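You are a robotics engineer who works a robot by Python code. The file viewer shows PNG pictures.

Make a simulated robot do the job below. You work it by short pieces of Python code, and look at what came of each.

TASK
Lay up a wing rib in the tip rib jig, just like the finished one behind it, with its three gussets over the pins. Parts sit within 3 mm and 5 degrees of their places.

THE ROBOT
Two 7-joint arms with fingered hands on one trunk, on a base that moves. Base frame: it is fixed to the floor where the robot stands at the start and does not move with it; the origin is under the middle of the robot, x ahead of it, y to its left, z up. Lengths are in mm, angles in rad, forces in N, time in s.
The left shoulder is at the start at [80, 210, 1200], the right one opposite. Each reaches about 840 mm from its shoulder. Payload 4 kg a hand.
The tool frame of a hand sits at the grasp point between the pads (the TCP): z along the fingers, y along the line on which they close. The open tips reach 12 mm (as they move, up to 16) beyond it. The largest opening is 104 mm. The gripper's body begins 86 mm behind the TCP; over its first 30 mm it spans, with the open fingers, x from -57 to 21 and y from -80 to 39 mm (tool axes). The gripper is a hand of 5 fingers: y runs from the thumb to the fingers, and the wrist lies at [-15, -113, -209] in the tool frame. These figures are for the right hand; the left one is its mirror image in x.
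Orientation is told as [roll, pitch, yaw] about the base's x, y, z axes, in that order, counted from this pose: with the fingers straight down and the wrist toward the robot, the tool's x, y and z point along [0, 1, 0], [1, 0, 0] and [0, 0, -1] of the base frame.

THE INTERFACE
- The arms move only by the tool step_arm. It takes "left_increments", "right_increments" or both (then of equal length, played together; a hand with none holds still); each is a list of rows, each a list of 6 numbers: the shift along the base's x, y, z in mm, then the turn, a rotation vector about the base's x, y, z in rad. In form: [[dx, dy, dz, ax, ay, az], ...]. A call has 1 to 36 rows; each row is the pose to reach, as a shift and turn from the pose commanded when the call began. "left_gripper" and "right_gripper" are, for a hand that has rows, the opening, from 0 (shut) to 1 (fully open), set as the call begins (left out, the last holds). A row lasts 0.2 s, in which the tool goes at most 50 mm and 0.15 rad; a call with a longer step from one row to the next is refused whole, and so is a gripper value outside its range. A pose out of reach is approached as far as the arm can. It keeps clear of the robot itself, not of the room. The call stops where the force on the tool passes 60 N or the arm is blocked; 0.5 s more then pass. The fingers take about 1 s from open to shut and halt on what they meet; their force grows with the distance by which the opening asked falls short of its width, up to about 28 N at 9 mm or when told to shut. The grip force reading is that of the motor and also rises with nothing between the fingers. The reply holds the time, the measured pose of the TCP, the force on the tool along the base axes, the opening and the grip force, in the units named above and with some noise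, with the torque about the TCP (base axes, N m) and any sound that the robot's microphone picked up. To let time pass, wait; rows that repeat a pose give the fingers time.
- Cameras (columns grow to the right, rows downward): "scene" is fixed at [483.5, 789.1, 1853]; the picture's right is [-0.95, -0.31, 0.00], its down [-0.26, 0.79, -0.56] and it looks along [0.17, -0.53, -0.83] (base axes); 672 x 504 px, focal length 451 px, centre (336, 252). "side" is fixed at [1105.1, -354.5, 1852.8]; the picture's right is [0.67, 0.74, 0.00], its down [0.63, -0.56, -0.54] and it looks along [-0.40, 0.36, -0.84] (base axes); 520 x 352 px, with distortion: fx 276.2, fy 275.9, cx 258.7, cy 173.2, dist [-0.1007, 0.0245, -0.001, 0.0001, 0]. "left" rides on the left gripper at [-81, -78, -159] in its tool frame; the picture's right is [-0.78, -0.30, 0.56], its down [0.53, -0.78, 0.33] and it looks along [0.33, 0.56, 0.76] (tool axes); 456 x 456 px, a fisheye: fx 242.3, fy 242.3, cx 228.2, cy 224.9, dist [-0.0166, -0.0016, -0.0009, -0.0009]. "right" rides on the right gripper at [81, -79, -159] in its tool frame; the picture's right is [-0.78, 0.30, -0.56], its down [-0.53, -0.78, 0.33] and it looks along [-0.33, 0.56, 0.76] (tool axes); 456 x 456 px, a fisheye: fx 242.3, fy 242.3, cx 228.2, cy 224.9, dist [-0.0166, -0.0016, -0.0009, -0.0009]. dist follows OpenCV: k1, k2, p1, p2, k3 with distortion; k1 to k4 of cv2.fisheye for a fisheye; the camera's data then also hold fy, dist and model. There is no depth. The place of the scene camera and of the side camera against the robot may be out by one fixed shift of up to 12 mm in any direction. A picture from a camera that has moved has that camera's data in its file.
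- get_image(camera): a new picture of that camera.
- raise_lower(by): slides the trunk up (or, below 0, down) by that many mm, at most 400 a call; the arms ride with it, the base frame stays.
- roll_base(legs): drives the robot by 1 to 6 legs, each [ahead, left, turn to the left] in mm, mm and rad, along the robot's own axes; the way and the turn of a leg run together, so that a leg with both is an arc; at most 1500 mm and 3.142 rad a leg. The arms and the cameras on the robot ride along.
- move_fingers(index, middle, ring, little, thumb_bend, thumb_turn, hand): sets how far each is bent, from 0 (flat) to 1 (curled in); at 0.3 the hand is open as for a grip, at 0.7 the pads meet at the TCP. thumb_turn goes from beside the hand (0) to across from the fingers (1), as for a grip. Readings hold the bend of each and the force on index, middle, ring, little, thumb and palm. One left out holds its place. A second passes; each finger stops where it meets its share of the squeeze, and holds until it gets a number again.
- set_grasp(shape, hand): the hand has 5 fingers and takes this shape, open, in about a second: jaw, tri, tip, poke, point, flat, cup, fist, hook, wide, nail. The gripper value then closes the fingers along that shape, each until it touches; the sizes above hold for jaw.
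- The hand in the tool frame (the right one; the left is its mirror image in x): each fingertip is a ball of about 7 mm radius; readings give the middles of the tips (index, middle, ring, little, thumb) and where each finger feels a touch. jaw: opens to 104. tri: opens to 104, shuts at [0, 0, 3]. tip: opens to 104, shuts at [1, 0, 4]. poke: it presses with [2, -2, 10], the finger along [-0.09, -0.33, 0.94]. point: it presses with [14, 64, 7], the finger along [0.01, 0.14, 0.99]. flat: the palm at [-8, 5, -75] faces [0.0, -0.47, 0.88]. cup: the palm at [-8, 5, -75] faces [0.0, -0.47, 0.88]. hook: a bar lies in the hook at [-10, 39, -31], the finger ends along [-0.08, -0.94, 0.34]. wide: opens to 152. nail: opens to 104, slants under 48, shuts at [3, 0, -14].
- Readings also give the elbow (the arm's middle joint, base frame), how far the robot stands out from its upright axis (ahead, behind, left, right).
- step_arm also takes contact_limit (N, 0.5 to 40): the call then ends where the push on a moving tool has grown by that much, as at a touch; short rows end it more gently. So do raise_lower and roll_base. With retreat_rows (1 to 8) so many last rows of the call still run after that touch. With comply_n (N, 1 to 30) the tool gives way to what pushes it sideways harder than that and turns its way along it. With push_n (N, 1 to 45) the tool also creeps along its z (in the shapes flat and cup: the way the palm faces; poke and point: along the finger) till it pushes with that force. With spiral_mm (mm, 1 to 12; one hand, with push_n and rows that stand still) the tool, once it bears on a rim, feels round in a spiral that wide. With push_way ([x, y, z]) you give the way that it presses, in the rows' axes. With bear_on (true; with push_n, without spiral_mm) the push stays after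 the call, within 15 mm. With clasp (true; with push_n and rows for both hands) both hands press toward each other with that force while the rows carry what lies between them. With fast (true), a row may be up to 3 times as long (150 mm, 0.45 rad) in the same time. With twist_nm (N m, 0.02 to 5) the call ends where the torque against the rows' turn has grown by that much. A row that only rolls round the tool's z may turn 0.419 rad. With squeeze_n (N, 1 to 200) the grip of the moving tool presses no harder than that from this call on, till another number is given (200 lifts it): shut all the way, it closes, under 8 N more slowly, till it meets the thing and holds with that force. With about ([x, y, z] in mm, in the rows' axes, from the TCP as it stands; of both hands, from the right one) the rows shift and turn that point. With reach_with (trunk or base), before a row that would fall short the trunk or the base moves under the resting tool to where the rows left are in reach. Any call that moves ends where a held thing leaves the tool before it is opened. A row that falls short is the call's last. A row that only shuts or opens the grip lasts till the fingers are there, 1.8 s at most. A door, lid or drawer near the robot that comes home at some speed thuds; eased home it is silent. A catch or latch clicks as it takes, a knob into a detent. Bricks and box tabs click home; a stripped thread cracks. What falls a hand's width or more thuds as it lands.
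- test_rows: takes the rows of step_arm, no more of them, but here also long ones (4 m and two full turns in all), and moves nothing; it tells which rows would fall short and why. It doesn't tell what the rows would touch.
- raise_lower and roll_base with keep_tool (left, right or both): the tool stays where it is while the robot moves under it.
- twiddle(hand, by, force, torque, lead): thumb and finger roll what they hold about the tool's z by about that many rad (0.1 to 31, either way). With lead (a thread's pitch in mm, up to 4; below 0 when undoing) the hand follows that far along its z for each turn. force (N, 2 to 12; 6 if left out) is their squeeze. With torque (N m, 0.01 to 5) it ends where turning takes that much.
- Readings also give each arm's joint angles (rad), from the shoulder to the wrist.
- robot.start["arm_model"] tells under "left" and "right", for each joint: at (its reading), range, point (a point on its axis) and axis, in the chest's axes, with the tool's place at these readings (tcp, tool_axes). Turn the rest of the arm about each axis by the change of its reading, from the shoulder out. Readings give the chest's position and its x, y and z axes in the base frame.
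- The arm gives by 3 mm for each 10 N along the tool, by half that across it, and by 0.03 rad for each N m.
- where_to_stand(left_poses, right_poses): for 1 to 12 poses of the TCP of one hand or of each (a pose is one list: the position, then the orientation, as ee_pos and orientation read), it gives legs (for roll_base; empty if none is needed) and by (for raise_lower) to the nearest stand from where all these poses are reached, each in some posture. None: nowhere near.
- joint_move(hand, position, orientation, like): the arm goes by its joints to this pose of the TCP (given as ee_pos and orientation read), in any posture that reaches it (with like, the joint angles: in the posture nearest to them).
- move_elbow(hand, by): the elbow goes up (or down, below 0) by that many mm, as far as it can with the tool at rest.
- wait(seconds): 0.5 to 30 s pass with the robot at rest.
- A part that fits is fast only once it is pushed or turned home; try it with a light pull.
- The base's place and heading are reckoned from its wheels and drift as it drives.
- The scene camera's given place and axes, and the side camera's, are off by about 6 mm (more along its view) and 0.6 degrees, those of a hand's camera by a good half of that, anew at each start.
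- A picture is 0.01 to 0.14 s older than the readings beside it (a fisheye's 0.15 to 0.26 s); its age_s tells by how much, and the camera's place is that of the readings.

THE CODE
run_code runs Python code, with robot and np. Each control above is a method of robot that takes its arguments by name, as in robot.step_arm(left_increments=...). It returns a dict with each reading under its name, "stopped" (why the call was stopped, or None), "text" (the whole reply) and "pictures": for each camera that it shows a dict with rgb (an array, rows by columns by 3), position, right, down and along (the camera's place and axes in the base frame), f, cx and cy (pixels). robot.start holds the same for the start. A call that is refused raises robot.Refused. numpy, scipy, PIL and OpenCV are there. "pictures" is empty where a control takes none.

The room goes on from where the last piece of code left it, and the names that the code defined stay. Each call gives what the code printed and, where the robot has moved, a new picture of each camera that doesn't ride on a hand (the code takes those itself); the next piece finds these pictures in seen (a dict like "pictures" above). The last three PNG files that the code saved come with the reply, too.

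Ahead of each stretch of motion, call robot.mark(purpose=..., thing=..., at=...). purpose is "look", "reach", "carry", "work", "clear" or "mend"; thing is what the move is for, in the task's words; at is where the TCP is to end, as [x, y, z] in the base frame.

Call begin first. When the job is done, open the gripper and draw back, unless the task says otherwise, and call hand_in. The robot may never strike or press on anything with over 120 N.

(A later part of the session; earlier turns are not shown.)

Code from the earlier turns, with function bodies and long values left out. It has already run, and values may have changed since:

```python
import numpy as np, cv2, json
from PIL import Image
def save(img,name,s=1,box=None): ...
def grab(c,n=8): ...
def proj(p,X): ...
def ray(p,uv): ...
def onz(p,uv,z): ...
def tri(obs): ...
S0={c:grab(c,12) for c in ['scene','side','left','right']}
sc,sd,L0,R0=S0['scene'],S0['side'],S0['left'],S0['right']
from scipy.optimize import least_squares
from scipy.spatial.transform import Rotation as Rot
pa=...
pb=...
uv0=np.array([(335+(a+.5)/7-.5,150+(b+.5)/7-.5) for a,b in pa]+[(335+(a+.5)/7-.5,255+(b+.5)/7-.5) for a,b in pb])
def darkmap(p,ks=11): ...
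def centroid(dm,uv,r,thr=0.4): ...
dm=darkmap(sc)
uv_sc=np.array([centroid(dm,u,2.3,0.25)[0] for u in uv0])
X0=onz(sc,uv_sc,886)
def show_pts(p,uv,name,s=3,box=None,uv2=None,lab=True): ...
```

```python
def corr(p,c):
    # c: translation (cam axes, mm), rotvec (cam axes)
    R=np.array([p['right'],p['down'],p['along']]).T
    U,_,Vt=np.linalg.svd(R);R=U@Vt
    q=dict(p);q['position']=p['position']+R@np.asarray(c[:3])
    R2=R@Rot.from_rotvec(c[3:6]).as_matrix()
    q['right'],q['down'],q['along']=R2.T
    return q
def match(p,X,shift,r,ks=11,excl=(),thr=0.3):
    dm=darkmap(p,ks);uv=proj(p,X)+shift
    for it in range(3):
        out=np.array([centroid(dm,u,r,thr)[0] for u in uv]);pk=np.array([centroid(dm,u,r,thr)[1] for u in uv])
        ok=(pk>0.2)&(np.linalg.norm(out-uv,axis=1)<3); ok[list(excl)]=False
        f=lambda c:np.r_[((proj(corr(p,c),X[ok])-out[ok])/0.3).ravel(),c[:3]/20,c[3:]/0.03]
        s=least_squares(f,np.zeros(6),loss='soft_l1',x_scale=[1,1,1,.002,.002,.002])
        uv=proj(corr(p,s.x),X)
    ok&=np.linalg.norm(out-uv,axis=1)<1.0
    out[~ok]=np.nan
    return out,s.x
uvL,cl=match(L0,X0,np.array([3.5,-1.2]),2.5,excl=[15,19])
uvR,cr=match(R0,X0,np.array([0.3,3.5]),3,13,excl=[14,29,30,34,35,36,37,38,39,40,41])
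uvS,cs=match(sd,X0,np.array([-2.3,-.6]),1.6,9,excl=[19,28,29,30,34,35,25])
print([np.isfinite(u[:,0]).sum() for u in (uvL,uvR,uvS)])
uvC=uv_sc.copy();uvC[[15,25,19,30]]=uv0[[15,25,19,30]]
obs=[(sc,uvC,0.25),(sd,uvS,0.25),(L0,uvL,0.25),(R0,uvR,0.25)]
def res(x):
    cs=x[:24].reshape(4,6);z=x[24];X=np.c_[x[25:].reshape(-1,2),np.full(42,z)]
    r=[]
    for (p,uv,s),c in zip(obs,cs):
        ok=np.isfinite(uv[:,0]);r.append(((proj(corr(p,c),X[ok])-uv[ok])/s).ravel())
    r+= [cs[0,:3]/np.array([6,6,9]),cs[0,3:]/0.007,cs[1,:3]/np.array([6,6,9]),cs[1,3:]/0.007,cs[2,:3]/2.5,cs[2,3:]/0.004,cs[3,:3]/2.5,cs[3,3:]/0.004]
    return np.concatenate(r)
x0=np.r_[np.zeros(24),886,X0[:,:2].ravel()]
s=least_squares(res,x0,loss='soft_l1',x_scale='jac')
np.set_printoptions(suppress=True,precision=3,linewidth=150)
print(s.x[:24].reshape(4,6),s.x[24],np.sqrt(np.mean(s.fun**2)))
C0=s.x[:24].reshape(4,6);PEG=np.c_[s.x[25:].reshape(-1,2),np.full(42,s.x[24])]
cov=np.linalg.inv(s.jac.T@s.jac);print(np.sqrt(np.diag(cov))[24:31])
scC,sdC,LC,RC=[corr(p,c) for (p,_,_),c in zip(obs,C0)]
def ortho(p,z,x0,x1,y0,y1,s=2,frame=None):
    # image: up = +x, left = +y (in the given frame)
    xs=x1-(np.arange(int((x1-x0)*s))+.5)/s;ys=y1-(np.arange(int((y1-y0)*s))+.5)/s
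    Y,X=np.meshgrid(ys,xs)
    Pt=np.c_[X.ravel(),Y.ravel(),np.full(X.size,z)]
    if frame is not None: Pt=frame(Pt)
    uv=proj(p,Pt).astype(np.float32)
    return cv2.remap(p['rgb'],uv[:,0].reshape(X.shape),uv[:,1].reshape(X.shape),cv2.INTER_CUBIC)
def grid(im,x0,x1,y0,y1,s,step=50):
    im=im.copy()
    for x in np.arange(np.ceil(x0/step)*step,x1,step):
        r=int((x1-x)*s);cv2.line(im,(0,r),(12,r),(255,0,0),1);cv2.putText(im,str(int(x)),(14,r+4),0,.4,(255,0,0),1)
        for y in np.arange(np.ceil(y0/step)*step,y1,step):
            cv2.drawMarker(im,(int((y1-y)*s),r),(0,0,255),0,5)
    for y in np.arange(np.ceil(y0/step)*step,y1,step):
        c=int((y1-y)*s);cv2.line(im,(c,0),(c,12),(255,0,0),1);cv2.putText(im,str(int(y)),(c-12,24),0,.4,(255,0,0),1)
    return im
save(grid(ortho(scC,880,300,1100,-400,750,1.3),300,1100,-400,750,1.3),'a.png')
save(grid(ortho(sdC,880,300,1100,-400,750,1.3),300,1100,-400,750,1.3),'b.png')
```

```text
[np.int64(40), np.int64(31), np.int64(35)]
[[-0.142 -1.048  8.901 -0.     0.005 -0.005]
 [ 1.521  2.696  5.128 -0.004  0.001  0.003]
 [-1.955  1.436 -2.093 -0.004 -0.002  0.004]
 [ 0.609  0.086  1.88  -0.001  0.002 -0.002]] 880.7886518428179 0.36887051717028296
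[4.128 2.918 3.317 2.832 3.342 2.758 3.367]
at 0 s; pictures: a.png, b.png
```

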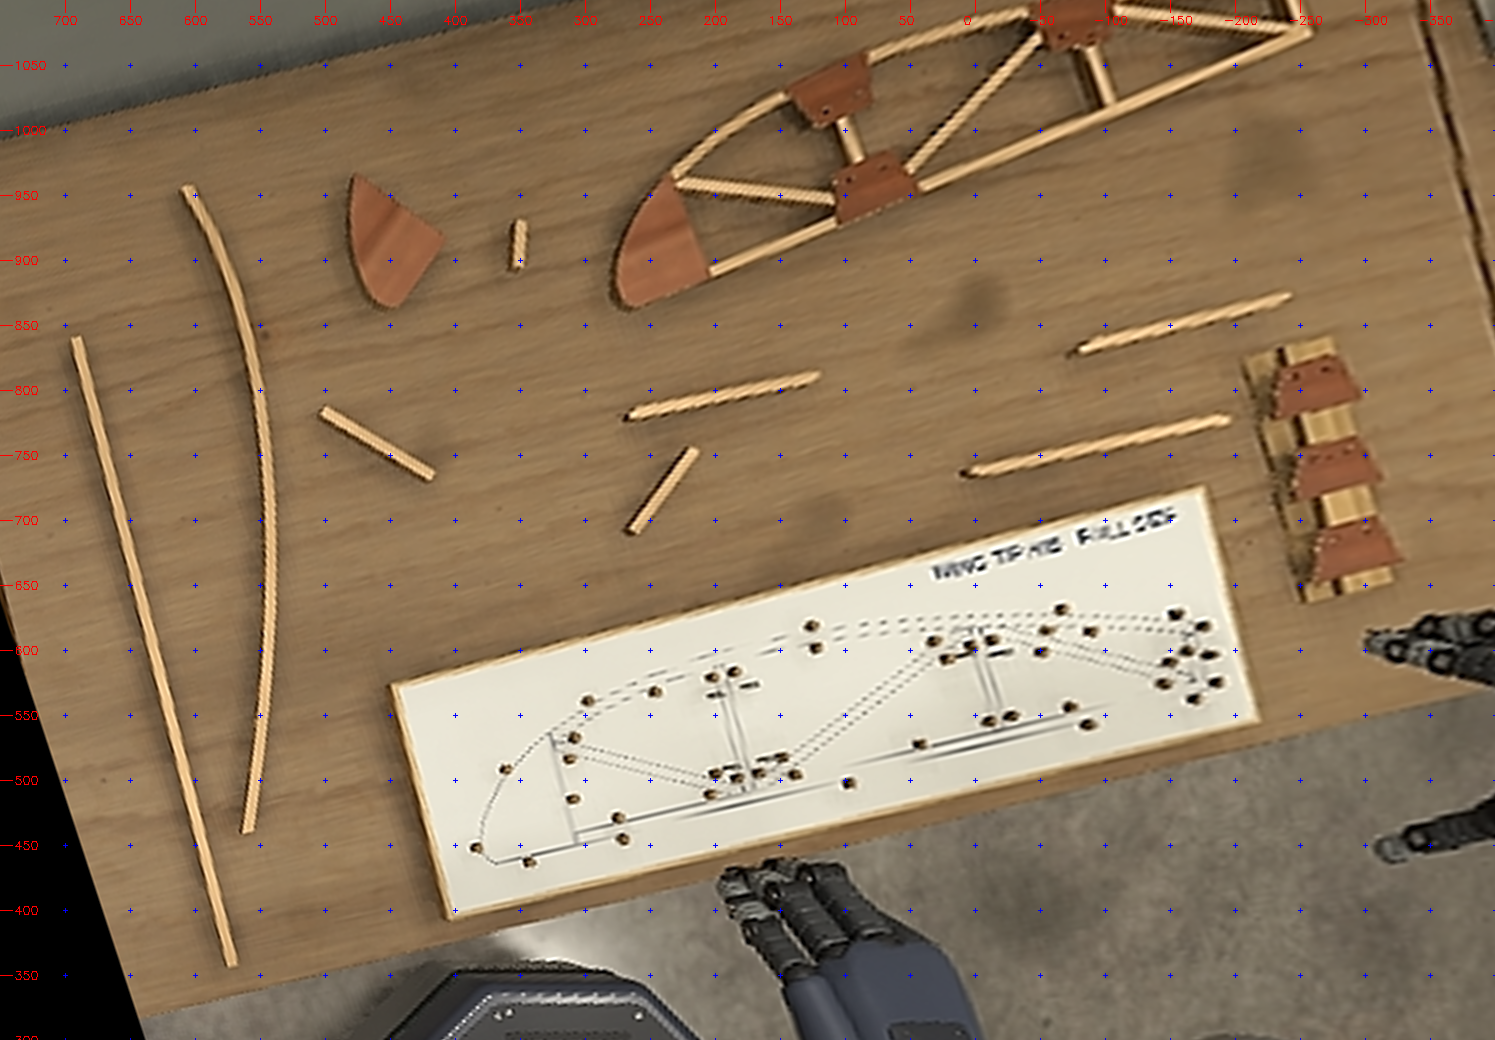

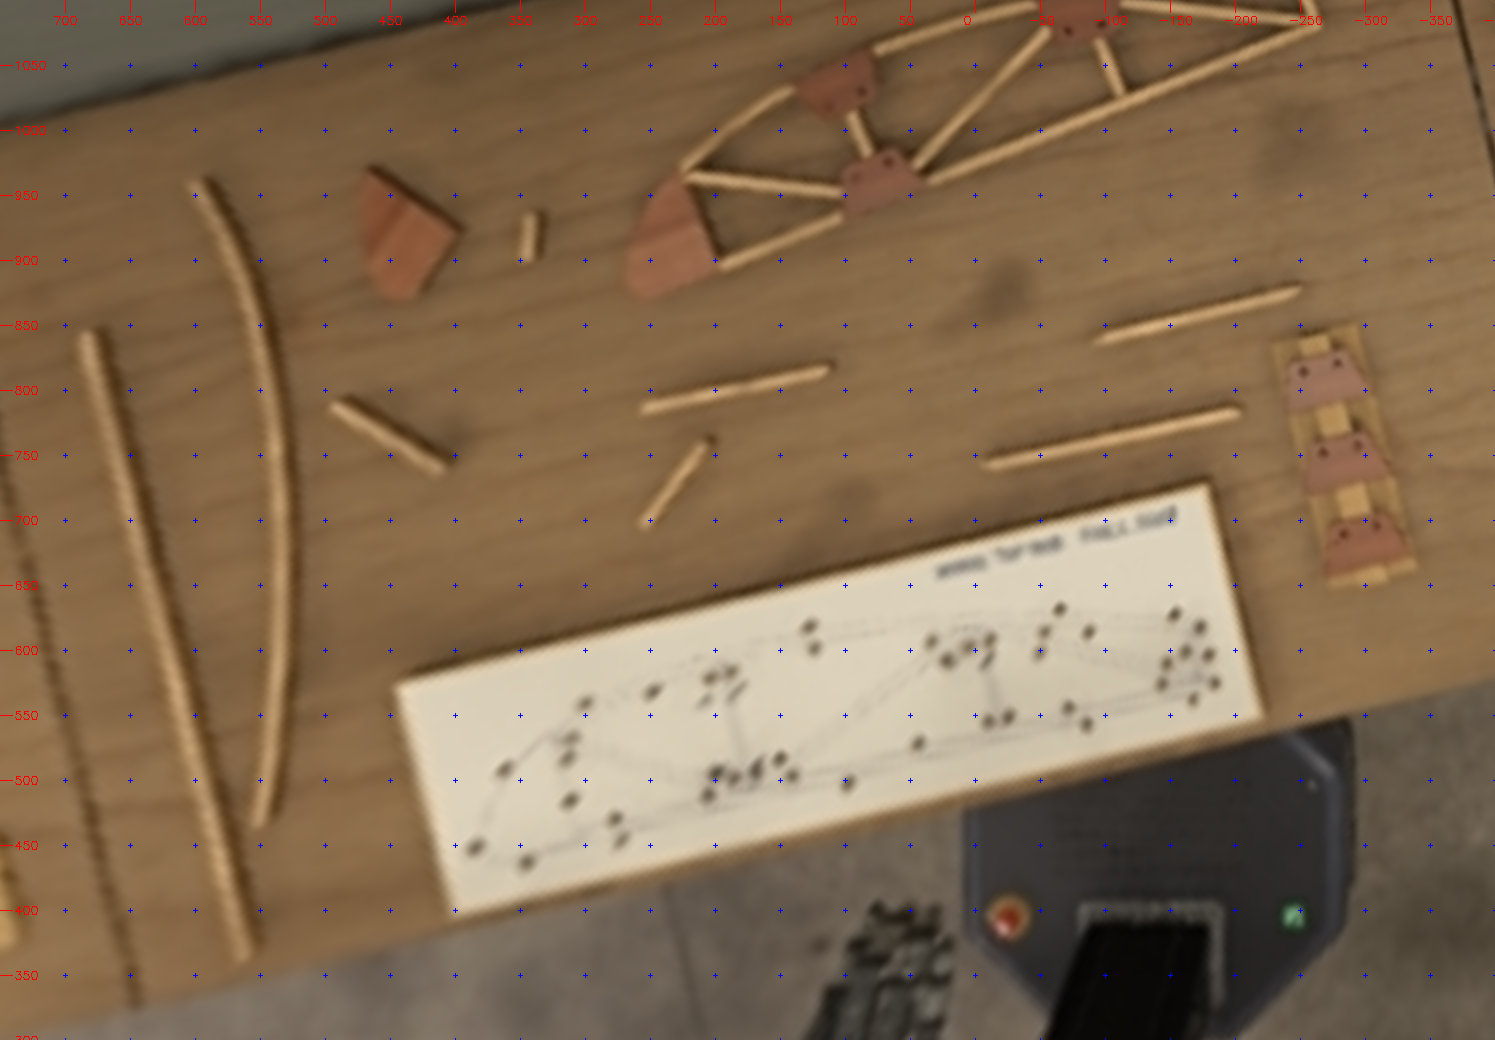

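```python
# bench frame
idx_in=[12,20,36];idx_out=[5,13,23,37,40]
def fitdir(groups):
    A=np.vstack([PEG[g,:2]-PEG[g,:2].mean(0) for g in groups]);_,_,V=np.linalg.svd(A);d=V[0]
    return d*np.sign(d[1])
d=fitdir([idx_in,idx_out]);ANG=np.arctan2(-d[0],d[1]);print(np.degrees(ANG))
def mkframe(ang,org):
    Rz=Rot.from_euler('z',ang).as_matrix()
    return (lambda P:np.asarray(P,float)@Rz.T+org),(lambda P:(np.asarray(P,float)-org)@Rz)
J2B,B2J=mkframe(ANG,np.zeros(3))
PJ=B2J(PEG)
for i,p_ in enumerate(PJ): print(i,p_.round(1))
a=[grid(ortho(c,877.5,470,690,-360,320,2.2,J2B),470,690,-360,320,2.2) for c in (scC,LC,RC)]
save(np.vstack(a),'a.png')
```

```text
13.758113212910109
0 [ 558.6 -315.9  880.8]
1 [ 536.1 -315.7  880.8]
2 [ 514.4 -315.9  880.8]
3 [ 572.6 -298.3  880.8]
4 [ 543.  -299.7  880.8]
5 [ 506.  -296.9  880.8]
6 [ 538.2 -284.5  880.8]
7 [ 523.2 -276.3  880.8]
8 [ 575.7 -231.2  880.8]
9 [ 597.6 -213.7  880.8]
10 [ 584.1 -198.6  880.8]
11 [ 569.5 -191.   880.8]
12 [ 522.5 -202.5  880.8]
13 [ 506.2 -212.4  880.8]
14 [ 586.7 -156.1  880.8]
15 [ 586.9 -139.6  880.8]
16 [ 526.9 -155.9  880.8]
17 [ 526.8 -139.6  880.8]
18 [ 596.7 -112.4  880.8]
19 [ 581.5 -119.3  880.8]
20 [522.4 -83.2 880.8]
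21 [630.6 -23.7 880.8]
22 [613.9 -23.2 880.8]
23 [506.  -23.6 880.8]
24 [522.5  15.8 880.8]
25 [537.9  22.3 880.8]
26 [610.4  42.9 880.8]
27 [610.3  59.7 880.8]
28 [530.7  42.7 880.8]
29 [530.5  59.5 880.8]
30 [538.   74.4 880.8]
31 [523.3  82.4 880.8]
32 [610.2 105.2 880.8]
33 [615.3 156.9 880.8]
34 [590.7 173.6 880.8]
35 [575.7 181.1 880.8]
36 [522.4 155.8 880.8]
37 [506.  155.5 880.8]
38 [545.  185.9 880.8]
39 [579.6 230.3 880.8]
40 [506.1 230.2 880.8]
41 [526.4 266.3 880.8]
at 0 s; pictures: a.png
```

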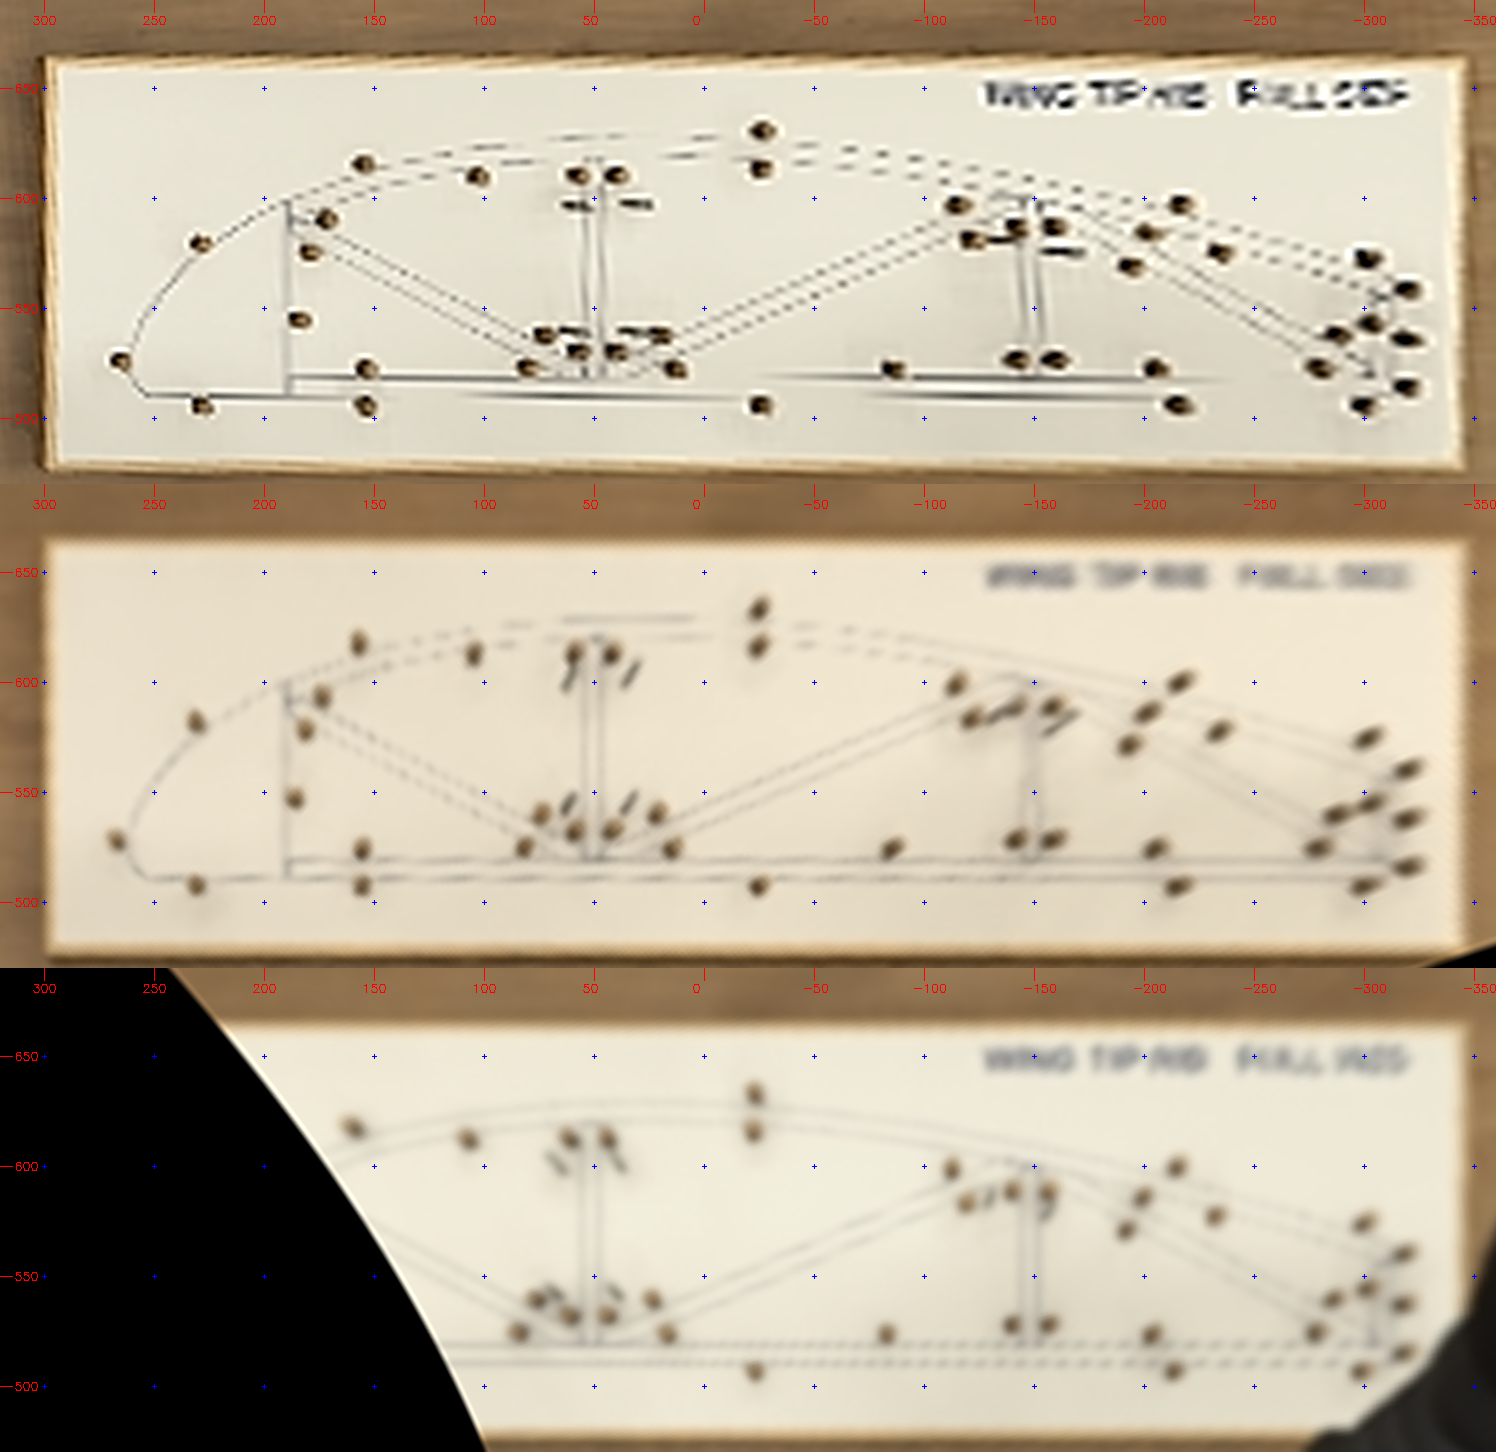

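```python
def multi(cams,z,x0,x1,y0,y1,s,step=20,horiz=False):
    a=[grid(ortho(c,z,x0,x1,y0,y1,s,J2B),x0,x1,y0,y1,s,step) for c in cams]
    return np.hstack(a) if horiz else np.vstack(a)
save(multi((scC,sdC,LC),873,690,810,-460,-160,4),'a.png')
save(multi((scC,sdC,LC,RC),873,715,850,-90,340,2.6),'b.png')
save(multi((scC,sdC,LC,RC),873,930,1070,90,260,4,horiz=True),'c.png')
```

```text
at 0 s; pictures: a.png, b.png
```

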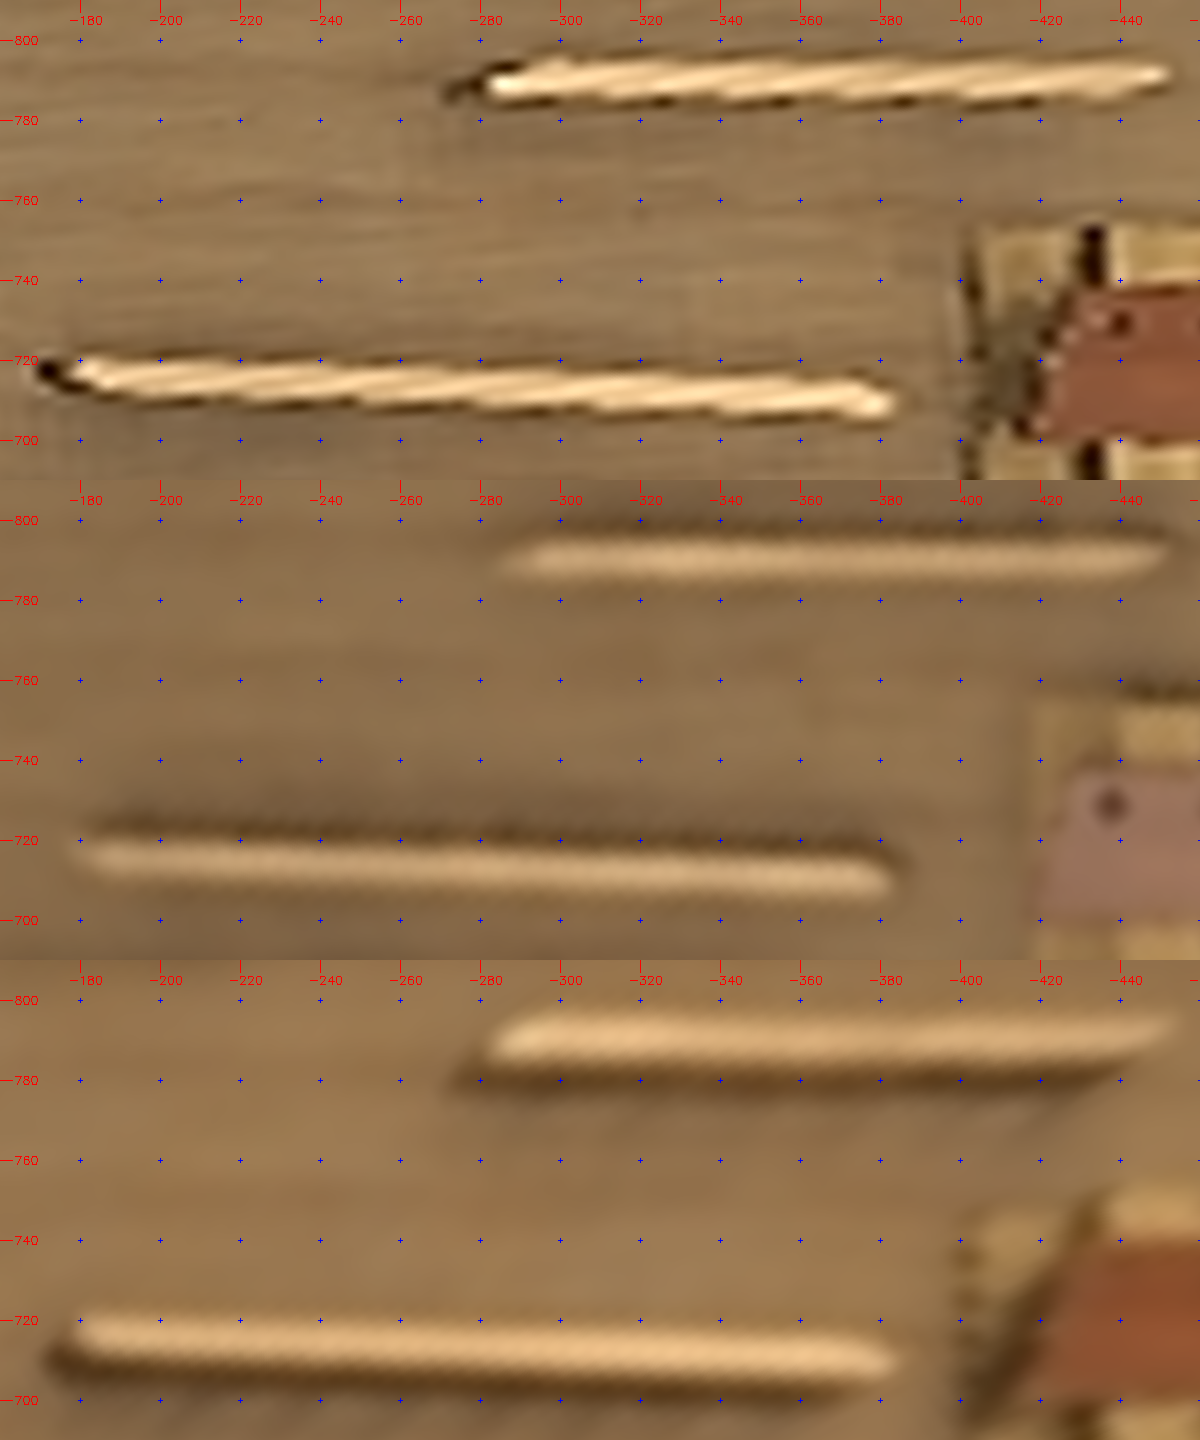

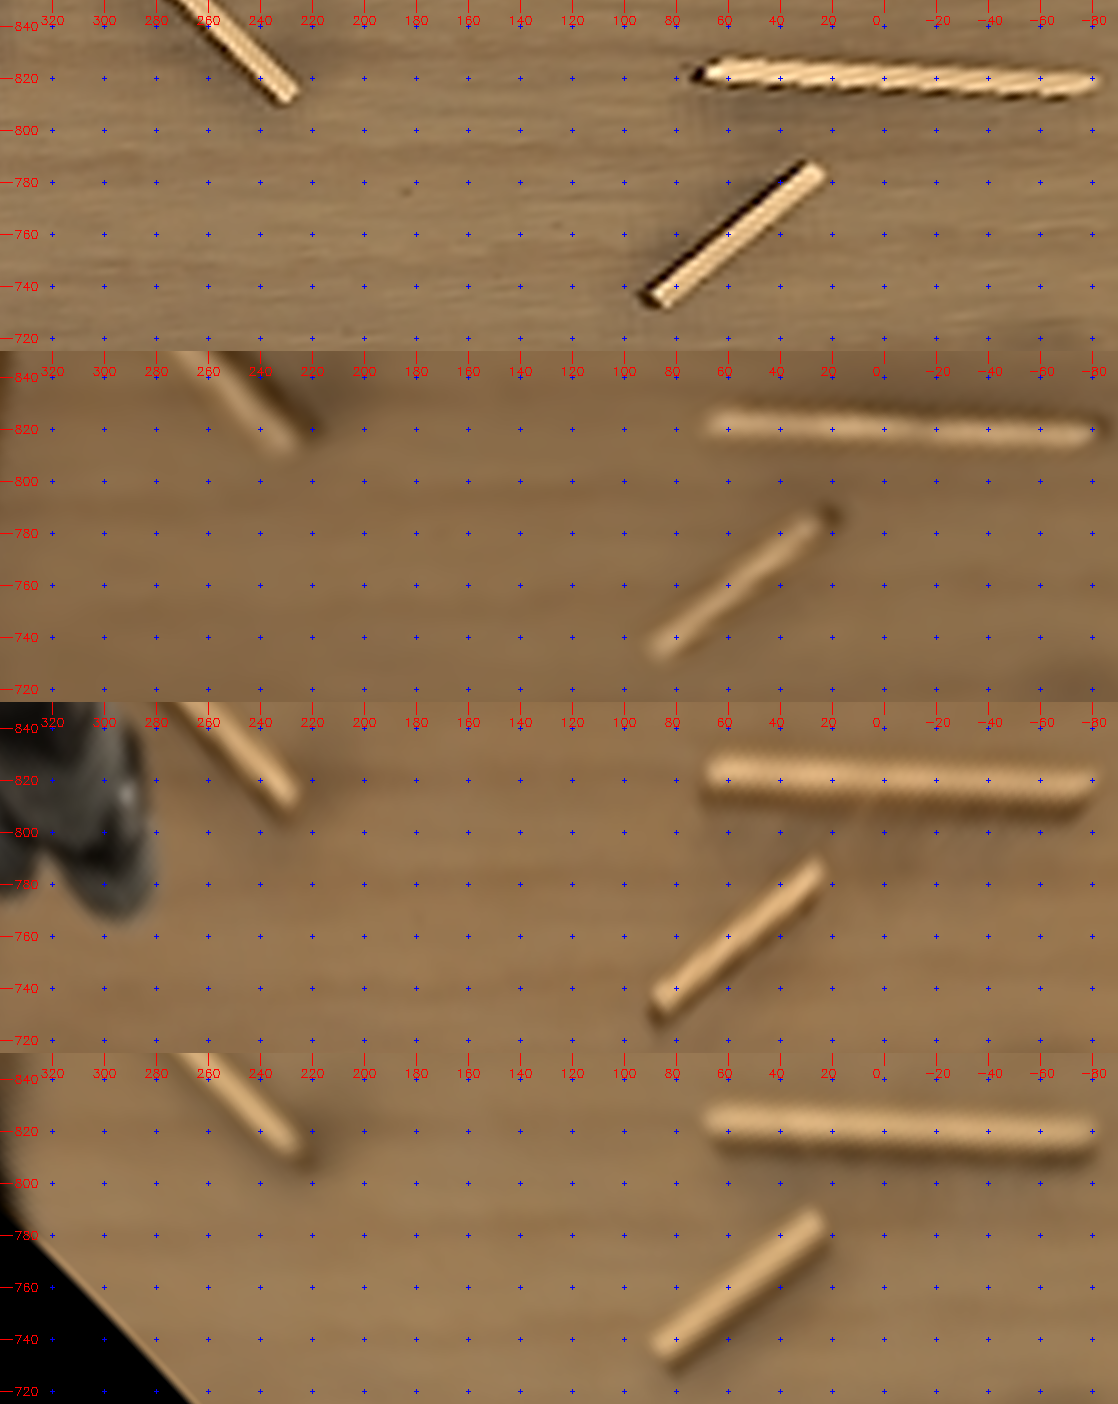

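```python
def gam(im,g=0.55): return (255*(im/255.)**g).astype(np.uint8)
save(gam(L0['rgb']),'a.png',3,(150,60,456,456))
save(gam(sc['rgb']),'b.png',3,(400,0,672,504))
save(multi((scC,sdC,RC),873,930,1070,90,260,3,horiz=True),'c.png')
print('estop',B2J(tri([(scC,(542,417)),(sdC,(205.5,148)),(LC,(418.5,374.5))])[0]))
for uv in [(432,190),(306,329),(178,407)]:
    print(uv,B2J(onz(LC,uv,0)))
print('edge',B2J(onz(scC,[(441,490),(428,200),(420,20)],865)))
print('wall',B2J(onz(scC,[(80,500),(222,98)],865)))
print('seams',B2J(onz(scC,[(90,488),(400,106)],865)))
```

```text
estop [-27.25  198.285 245.015]
(432, 190) [[ 541.023 -552.392    0.   ]]
(306, 329) [[525.059 525.459   0.   ]]
(178, 407) [[ 544.668 1708.312    0.   ]]
edge [[  456.814   525.36    865.   ]
 [  455.976  -211.047   865.   ]
 [  454.623 -1157.825   865.   ]]
wall [[1145.29   596.817  865.   ]
 [1137.64  -607.228  865.   ]]
seams [[1134.091  575.46   865.   ]
 [ 535.154 -617.525  865.   ]]
at 0 s; pictures: a.png, b.png, c.png
```

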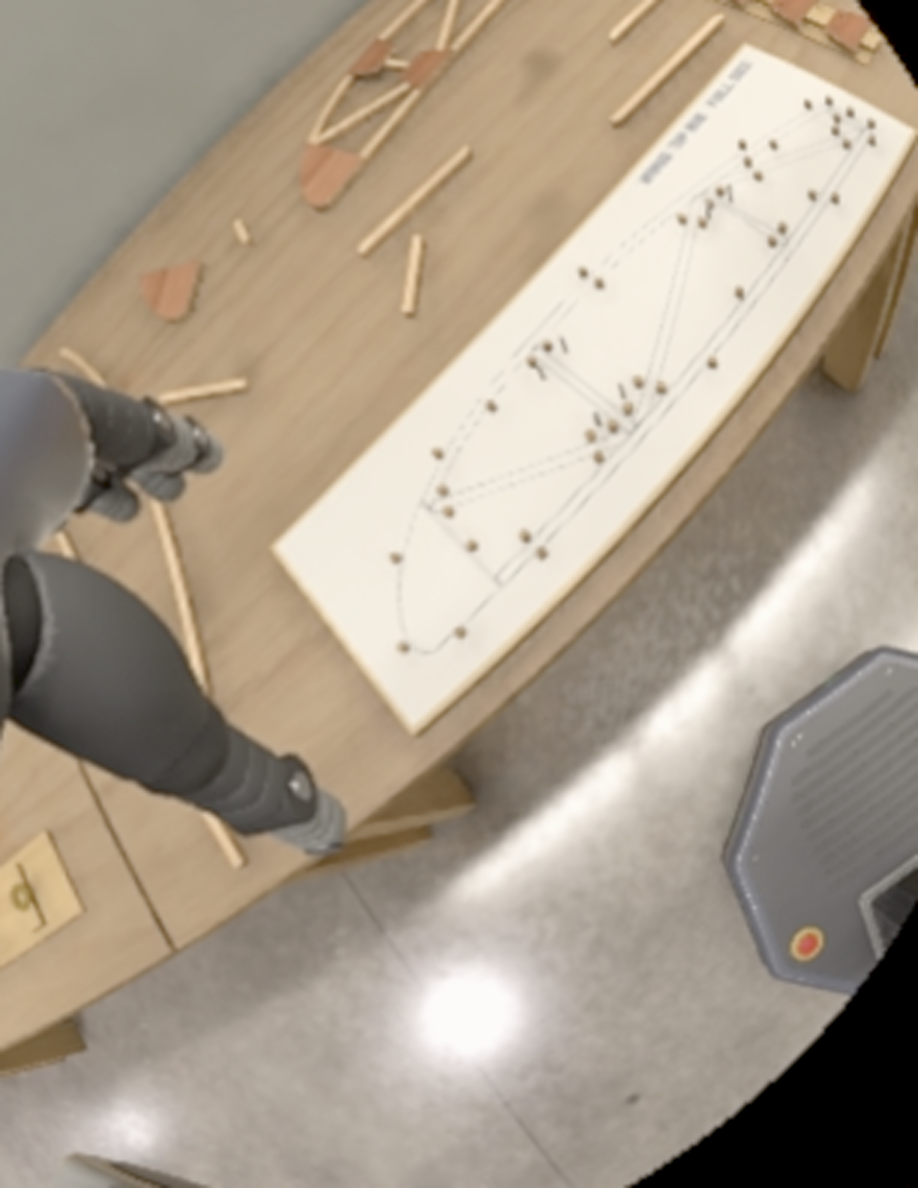

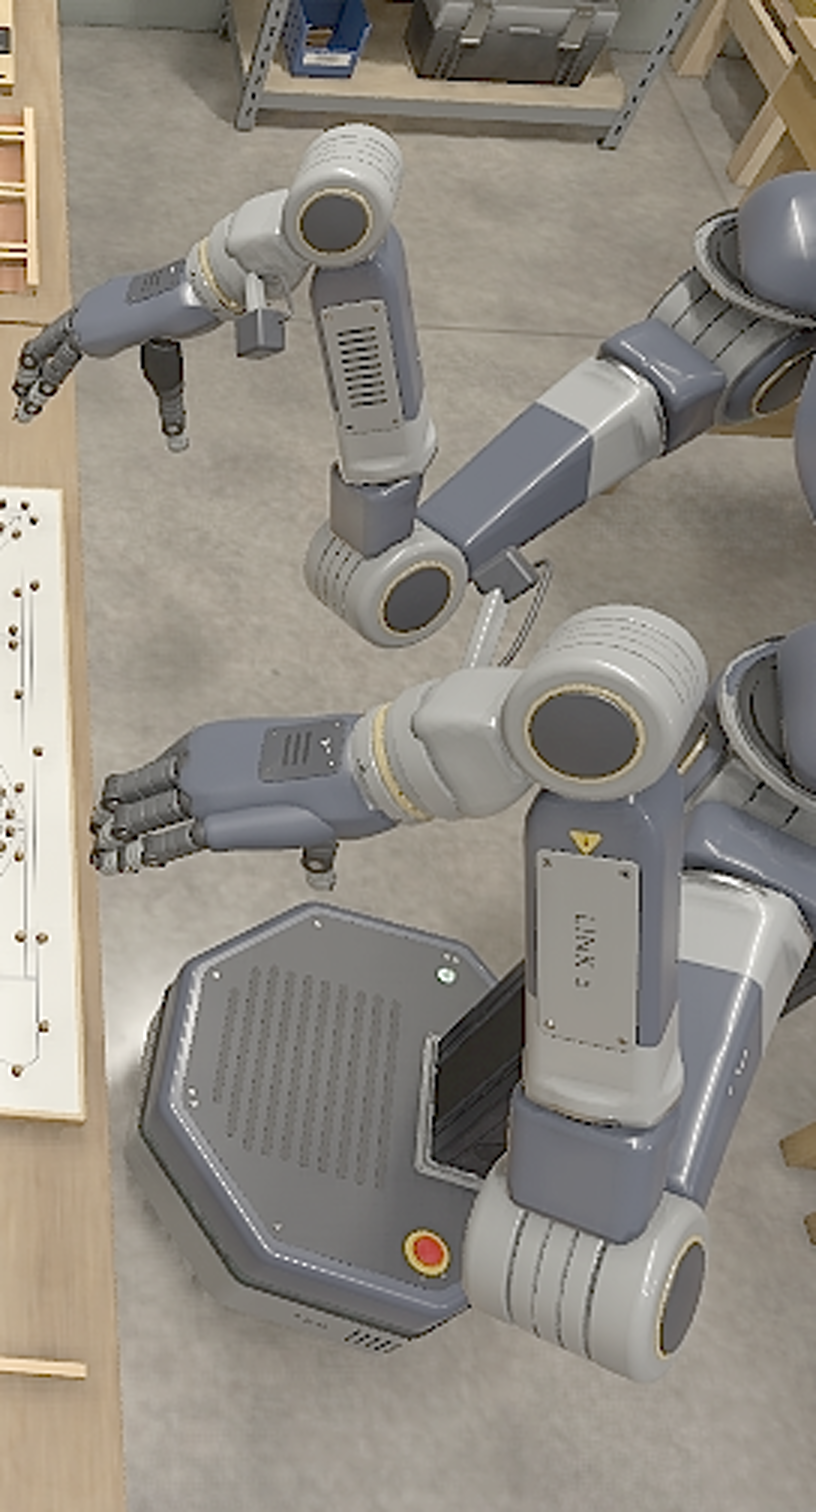

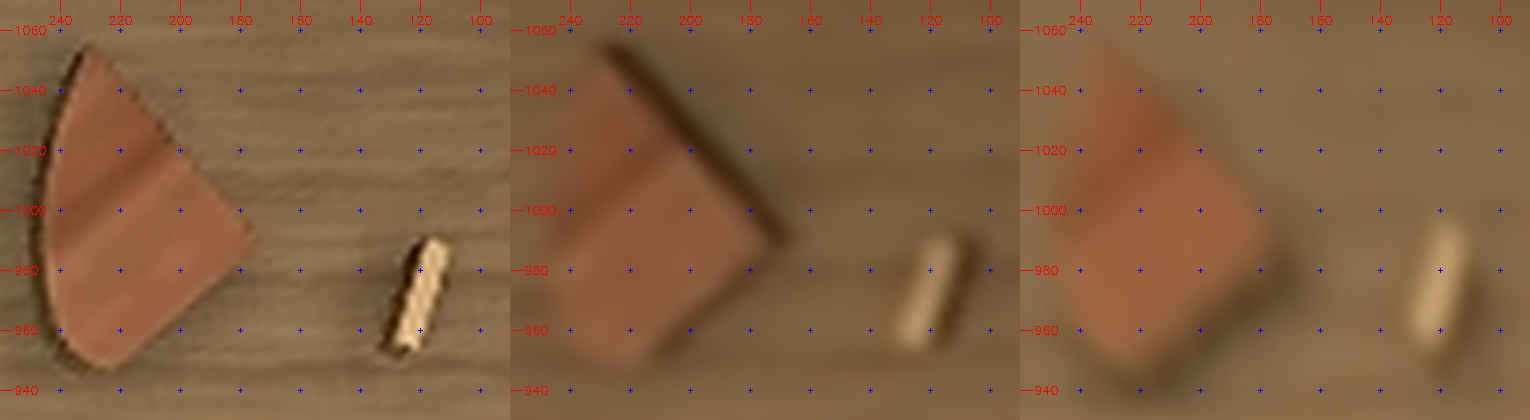

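```python
AM=robot.start['arm_model']
R00=np.array([[0,1,0],[1,0,0],[0,0,-1.]]).T
def Rori(o): return Rot.from_euler('xyz',o).as_matrix()@R00
def rotm(a,t):
    K=np.array([[0,-a[2],a[1]],[a[2],0,-a[0]],[-a[1],a[0],0]]);return np.eye(3)+np.sin(t)*K+(1-np.cos(t))*K@K
AMn={h:dict(at=np.array(m['at']),rng=np.array(m['range']),pt=np.array(m['point']),ax=np.array(m['axis'])/np.linalg.norm(m['axis'],axis=1)[:,None],tcp=np.array(m['tcp']),R=np.array(m['tool_axes']).T) for h,m in AM.items()}
def fk(h,q):
    m=AMn[h];R=np.eye(3);t=np.zeros(3);pts=[];axs=[]
    for i in range(7):
        pts.append(R@m['pt'][i]+t);axs.append(R@m['ax'][i])
        Ri=rotm(m['ax'][i],q[i]-m['at'][i]);t=t+R@(m['pt'][i]-Ri@m['pt'][i]);R=R@Ri
    return R@m['tcp']+t,R@m['R'],np.array(pts),np.array(axs)
def ik(h,p,R,q0,it=60,marg=0.03):
    m=AMn[h];q=np.array(q0,float);lo=m['rng'][:,0]+marg;hi=m['rng'][:,1]-marg;mid=(lo+hi)/2;half=(hi-lo)/2
    for k in range(it):
        t,Rt,pts,axs=fk(h,q)
        e=np.r_[(p-t)/300,Rot.from_matrix(R@Rt.T).as_rotvec()]
        J=np.vstack([np.cross(axs,t-pts).T/300,axs.T])
        u=(q-mid)/half;W=1/(1+20*u**8)
        Ji=(J*W).T@np.linalg.inv((J*W)@J.T+1e-4*np.eye(6))
        g=-0.3*u**5
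        dq=Ji@e+((np.eye(7)-Ji@J)@g if k<it-10 else 0)
        dq*=min(1,0.4/max(np.abs(dq).max(),1e-9));q=np.clip(q+dq,lo,hi)
    t,Rt,pts,axs=fk(h,q)
    err=np.linalg.norm(p-t)+300*np.linalg.norm(Rot.from_matrix(R@Rt.T).as_rotvec())
    return q,err,np.minimum(q-m['rng'][:,0],m['rng'][:,1]-q).min(),pts
D=np.radians
poses={'left':{'botP':(730,470,-90),'botT':(514,-61,0),'topP':(830,355,-95),'topT':(620,-55,-5),'noseP':(995,215,-49),'noseT':(550,220,-90),'v1P':(848,268,-41),'v1T':(568,51,-90),'tailP':(972,120,-104),'tailT':(536,-308,-90),'d1P':(820,-7,-1),'d1T':(555,125,-28),'v2P':(760,56,39),'v2T':(558,-148,-90)},
'right':{'tailP':(972,120,76),'tailT':(536,-308,90),'v2P':(760,56,39),'v2T':(558,-148,90),'d1P':(820,-7,-1),'d1T':(555,125,-28),'d2P':(713,-281,-1),'d2T':(560,-47,24),'d3P':(790,-367,0),'d3T':(556,-233,-28),'gP':(720,-450,0),'gP90':(720,-450,90),'gT':(530,51,0),'gT90':(530,51,90)}}
qs={'left':[0.3,0.6,-1.0,1.2,0.5,-1.0,0.3],'right':[0.3,0.6,1.0,1.2,-0.5,-1.0,-0.3]}
def evalstand(X0,Y0,hd,zc,names=None):
    out={}
    for h in poses:
        for n,(x,y,a) in poses[h].items():
            Rz=Rot.from_euler('z',-D(hd)).as_matrix()
            p=Rz@np.array([x-X0,y-Y0,862-zc]);R=Rori([0,0,D(a-hd)])
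            best=None
            for q0 in (AMn[h]['at'],qs[h]):
                q,e,mg,pts=ik(h,p,R,q0,40)
                if best is None or (e<2,mg)>(best[1]<2,best[2]): best=(q,e,mg,pts)
            out[h[0]+':'+n]=best
    return out
for st in [(200,0,0,1200),(280,0,0,1200),(350,0,0,1200)]:
    o=evalstand(*st);print(st)
    print('  '.join(f"{k} {'X%.0f'%v[1] if v[1]>2 else '%.2f'%v[2]}" for k,v in o.items()))
```

```text
(200, 0, 0, 1200)
l:botP X153  l:botT 0.38  l:topP X322  l:topT 0.53  l:noseP X466  l:noseT 0.46  l:v1P 0.80  l:v1T 0.74  l:tailP X720  l:tailT 0.99  l:d1P 0.76  l:d1T 0.33  l:v2P 0.55  l:v2T 0.85  r:tailP X680  r:tailT 0.33  r:v2P 0.71  r:v2T 0.65  r:d1P 0.85  r:d1T 0.27  r:d2P 0.56  r:d2T 0.41  r:d3P 0.66  r:d3T 0.29  r:gP 0.51  r:gP90 0.20  r:gT 0.31  r:gT90 0.47
(280, 0, 0, 1200)
l:botP 0.36  l:botT 0.50  l:topP 0.38  l:topT 0.43  l:noseP 0.05  l:noseT 0.31  l:v1P 0.80  l:v1T 0.47  l:tailP X365  l:tailT 0.95  l:d1P 0.63  l:d1T 0.12  l:v2P 0.54  l:v2T 0.79  r:tailP X145  r:tailT 0.20  r:v2P 0.61  r:v2T 0.36  r:d1P 0.71  r:d1T 0.08  r:d2P 0.50  r:d2T 0.22  r:d3P 0.50  r:d3T 0.09  r:gP 0.47  r:gP90 0.41  r:gT 0.14  r:gT90 0.34
(350, 0, 0, 1200)
l:botP 0.41  l:botT 0.44  l:topP 0.47  l:topT 0.34  l:noseP 0.81  l:noseT 0.31  l:v1P 0.71  l:v1T 0.26  l:tailP X36  l:tailT 0.92  l:d1P 0.56  l:d1T X233  l:v2P 0.33  l:v2T 0.65  r:tailP 0.24  r:tailT X298  r:v2P 0.57  r:v2T 0.24  r:d1P 0.57  r:d1T 0.28  r:d2P 0.34  r:d2T 0.13  r:d3P 0.43  r:d3T X22  r:gP 0.45  r:gP90 0.43  r:gT 0.46  r:gT90 0.34
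at 0 s; pictures: none, as the robot has not moved
```

```python
import time
def bpose(x,y,a,z=862): 
    p=J2B([x,y,z]);return [float(p[0]),float(p[1]),float(z),0,0,float(D(a)+ANG)]
lp=[bpose(*poses['left'][k]) for k in ['botP','botT','topP','topT','noseP','noseT','v1P','v1T','d1P','d1T']]
rp=[bpose(*poses['right'][k]) for k in ['tailP','tailT','v2P','v2T','d2P','d2T','d3P','d3T','gP','gT']]
r=robot.where_to_stand(left_poses=lp,right_poses=rp);print(r['text'])
r=robot.where_to_stand(left_poses=lp,right_poses=rp[1:]);print(r['text'])
t=time.time()
for st in [(320,60,0,1150),(320,60,5,1150),(320,60,5,1300),(330,30,3,1130),(330,30,3,1300),(300,80,8,1130),(300,80,8,1300)]:
    o=evalstand(*st);print(st)
    print('  '.join(f"{k} {'X%.0f'%v[1] if v[1]>2 else '%.2f'%v[2]}" for k,v in o.items()))
print(time.time()-t)
```

```text
legs: [[375.0, 225.0, 0.0], [0.0, 0.0, 0.262]]
by: 100.0
legs: [[375.0, 150.0, 0.0]]
by: 100.0
(320, 60, 0, 1150)
l:botP 0.44  l:botT 0.32  l:topP 0.48  l:topT 0.42  l:noseP 0.73  l:noseT 0.22  l:v1P 0.78  l:v1T 0.33  l:tailP X273  l:tailT 0.93  l:d1P 0.59  l:d1T X30  l:v2P 0.38  l:v2T 0.81  r:tailP 0.24  r:tailT 0.06  r:v2P 0.41  r:v2T 0.27  r:d1P 0.60  r:d1T 0.28  r:d2P 0.45  r:d2T X77  r:d3P 0.56  r:d3T X94  r:gP 0.49  r:gP90 0.30  r:gT 0.25  r:gT90 0.20
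(320, 60, 5, 1150)
l:botP 0.44  l:botT 0.34  l:topP 0.47  l:topT 0.44  l:noseP 0.58  l:noseT 0.27  l:v1P 0.80  l:v1T 0.40  l:tailP X362  l:tailT 0.96  l:d1P 0.61  l:d1T 0.03  l:v2P 0.38  l:v2T 0.82  r:tailP 0.49  r:tailT X2  r:v2P 0.50  r:v2T 0.17  r:d1P 0.62  r:d1T 0.28  r:d2P 0.41  r:d2T X113  r:d3P 0.55  r:d3T X102  r:gP 0.48  r:gP90 0.30  r:gT 0.22  r:gT90 0.14
(320, 60, 5, 1300)
l:botP 0.53  l:botT 0.56  l:topP 0.56  l:topT 0.52  l:noseP X24  l:noseT 0.57  l:v1P 0.96  l:v1T 0.54  l:tailP X441  l:tailT 0.67  l:d1P 0.78  l:d1T 0.44  l:v2P 0.47  l:v2T 1.02  r:tailP X48  r:tailT X163  r:v2P 0.88  r:v2T 0.44  r:d1P 0.88  r:d1T 0.48  r:d2P 0.72  r:d2T 0.31  r:d3P 0.69  r:d3T 0.30  r:gP 0.56  r:gP90 0.38  r:gT 0.57  r:gT90 0.51
(330, 30, 3, 1130)
l:botP 0.38  l:botT 0.31  l:topP 0.43  l:topT 0.42  l:noseP 0.72  l:noseT 0.24  l:v1P 0.78  l:v1T 0.27  l:tailP X251  l:tailT 0.88  l:d1P 0.60  l:d1T X96  l:v2P 0.37  l:v2T 0.73  r:tailP 0.44  r:tailT X3  r:v2P 0.43  r:v2T 0.18  r:d1P 0.58  r:d1T 0.22  r:d2P 0.32  r:d2T X90  r:d3P 0.55  r:d3T X235  r:gP 0.47  r:gP90 0.34  r:gT 0.31  r:gT90 0.16
(330, 30, 3, 1300)
l:botP 0.49  l:botT 0.59  l:topP 0.54  l:topT 0.53  l:noseP 0.28  l:noseT 0.48  l:v1P 0.90  l:v1T 0.52  l:tailP X315  l:tailT 0.91  l:d1P 0.76  l:d1T 0.39  l:v2P 0.44  l:v2T 0.95  r:tailP X184  r:tailT X190  r:v2P 0.90  r:v2T 0.47  r:d1P 0.86  r:d1T 0.45  r:d2P 0.66  r:d2T 0.39  r:d3P 0.72  r:d3T 0.19  r:gP 0.57  r:gP90 0.45  r:gT 0.61  r:gT90 0.55
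(300, 80, 8, 1130)
l:botP 0.43  l:botT 0.37  l:topP 0.44  l:topT 0.47  l:noseP 0.26  l:noseT 0.34  l:v1P 0.80  l:v1T 0.51  l:tailP X396  l:tailT 0.78  l:d1P 0.63  l:d1T 0.12  l:v2P 0.41  l:v2T 0.83  r:tailP 0.48  r:tailT X6  r:v2P 0.59  r:v2T 0.08  r:d1P 0.69  r:d1T X84  r:d2P 0.48  r:d2T X152  r:d3P 0.55  r:d3T X85  r:gP 0.48  r:gP90 0.22  r:gT 0.12  r:gT90 0.10
(300, 80, 8, 1300)
l:botP 0.54  l:botT 0.36  l:topP 0.34  l:topT 0.55  l:noseP X212  l:noseT 0.50  l:v1P 1.02  l:v1T 0.77  l:tailP X613  l:tailT 0.38  l:d1P 0.86  l:d1T 0.51  l:v2P 0.48  l:v2T 1.09  r:tailP X21  r:tailT X138  r:v2P 0.86  r:v2T 0.42  r:d1P 0.90  r:d1T 0.09  r:d2P 0.79  r:d2T 0.30  r:d3P 0.68  r:d3T 0.39  r:gP 0.57  r:gP90 0.03  r:gT 0.51  r:gT90 0.50
13.754134178161621
at 0 s; pictures: scene, side
```

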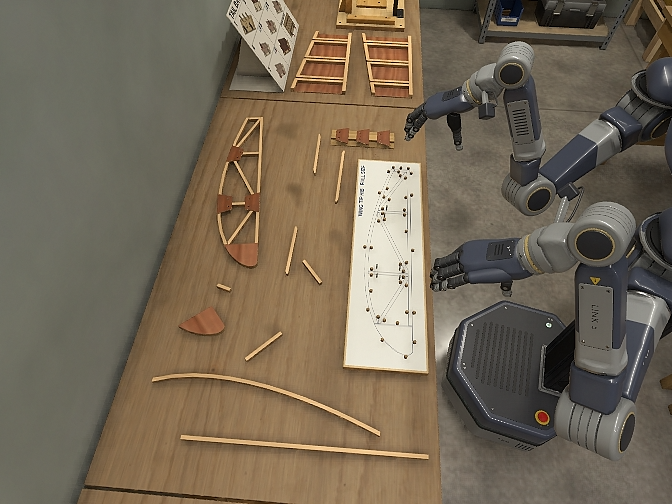

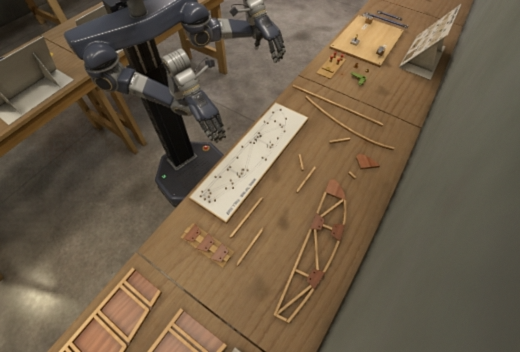

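```python
GEO={}
for h in AMn:
    t,R,pts,axs=fk(h,np.zeros(7));print(h,t.round(1));print(pts.round(1));print(axs.round(3));print(R.round(3))
    GEO[h]=dict(t=t,R=R,pts=pts,axs=axs)
```

```text
left [  43.7  194.6 -834.9]
[[  77.1  208.    70.6]
 [  77.2  208.2    0.6]
 [  77.4  208.3  -89.4]
 [  57.9  208.6 -299.5]
 [  78.1  208.8 -395.5]
 [  78.5  209.1 -599.5]
 [  78.7  209.3 -669.5]]
[[-0.002 -0.002  1.   ]
 [-0.    -1.    -0.002]
 [-0.002 -0.002  1.   ]
 [-0.    -1.    -0.002]
 [-0.002 -0.002  1.   ]
 [-0.    -1.    -0.002]
 [-0.002 -0.002  1.   ]]
[[ 0.     0.8   -0.6  ]
 [ 1.     0.001  0.001]
 [ 0.002 -0.6   -0.8  ]]
right [  43.8 -195.6 -835.7]
[[  77.1 -212.    69.9]
 [  77.2 -211.9   -0.1]
 [  77.5 -211.7  -90.1]
 [  57.9 -211.4 -300.2]
 [  78.1 -211.3 -396.2]
 [  78.6 -211.  -600.2]
 [  78.7 -210.8 -670.3]]
[[ 0.002  0.002 -1.   ]
 [-0.    -1.    -0.002]
 [ 0.002  0.002 -1.   ]
 [-0.    -1.    -0.002]
 [ 0.002  0.002 -1.   ]
 [-0.    -1.    -0.002]
 [ 0.002  0.001 -1.   ]]
[[ 0.     0.8   -0.6  ]
 [ 1.     0.001  0.001]
 [ 0.001 -0.6   -0.8  ]]
at 0 s; pictures: none, as the robot has not moved
```

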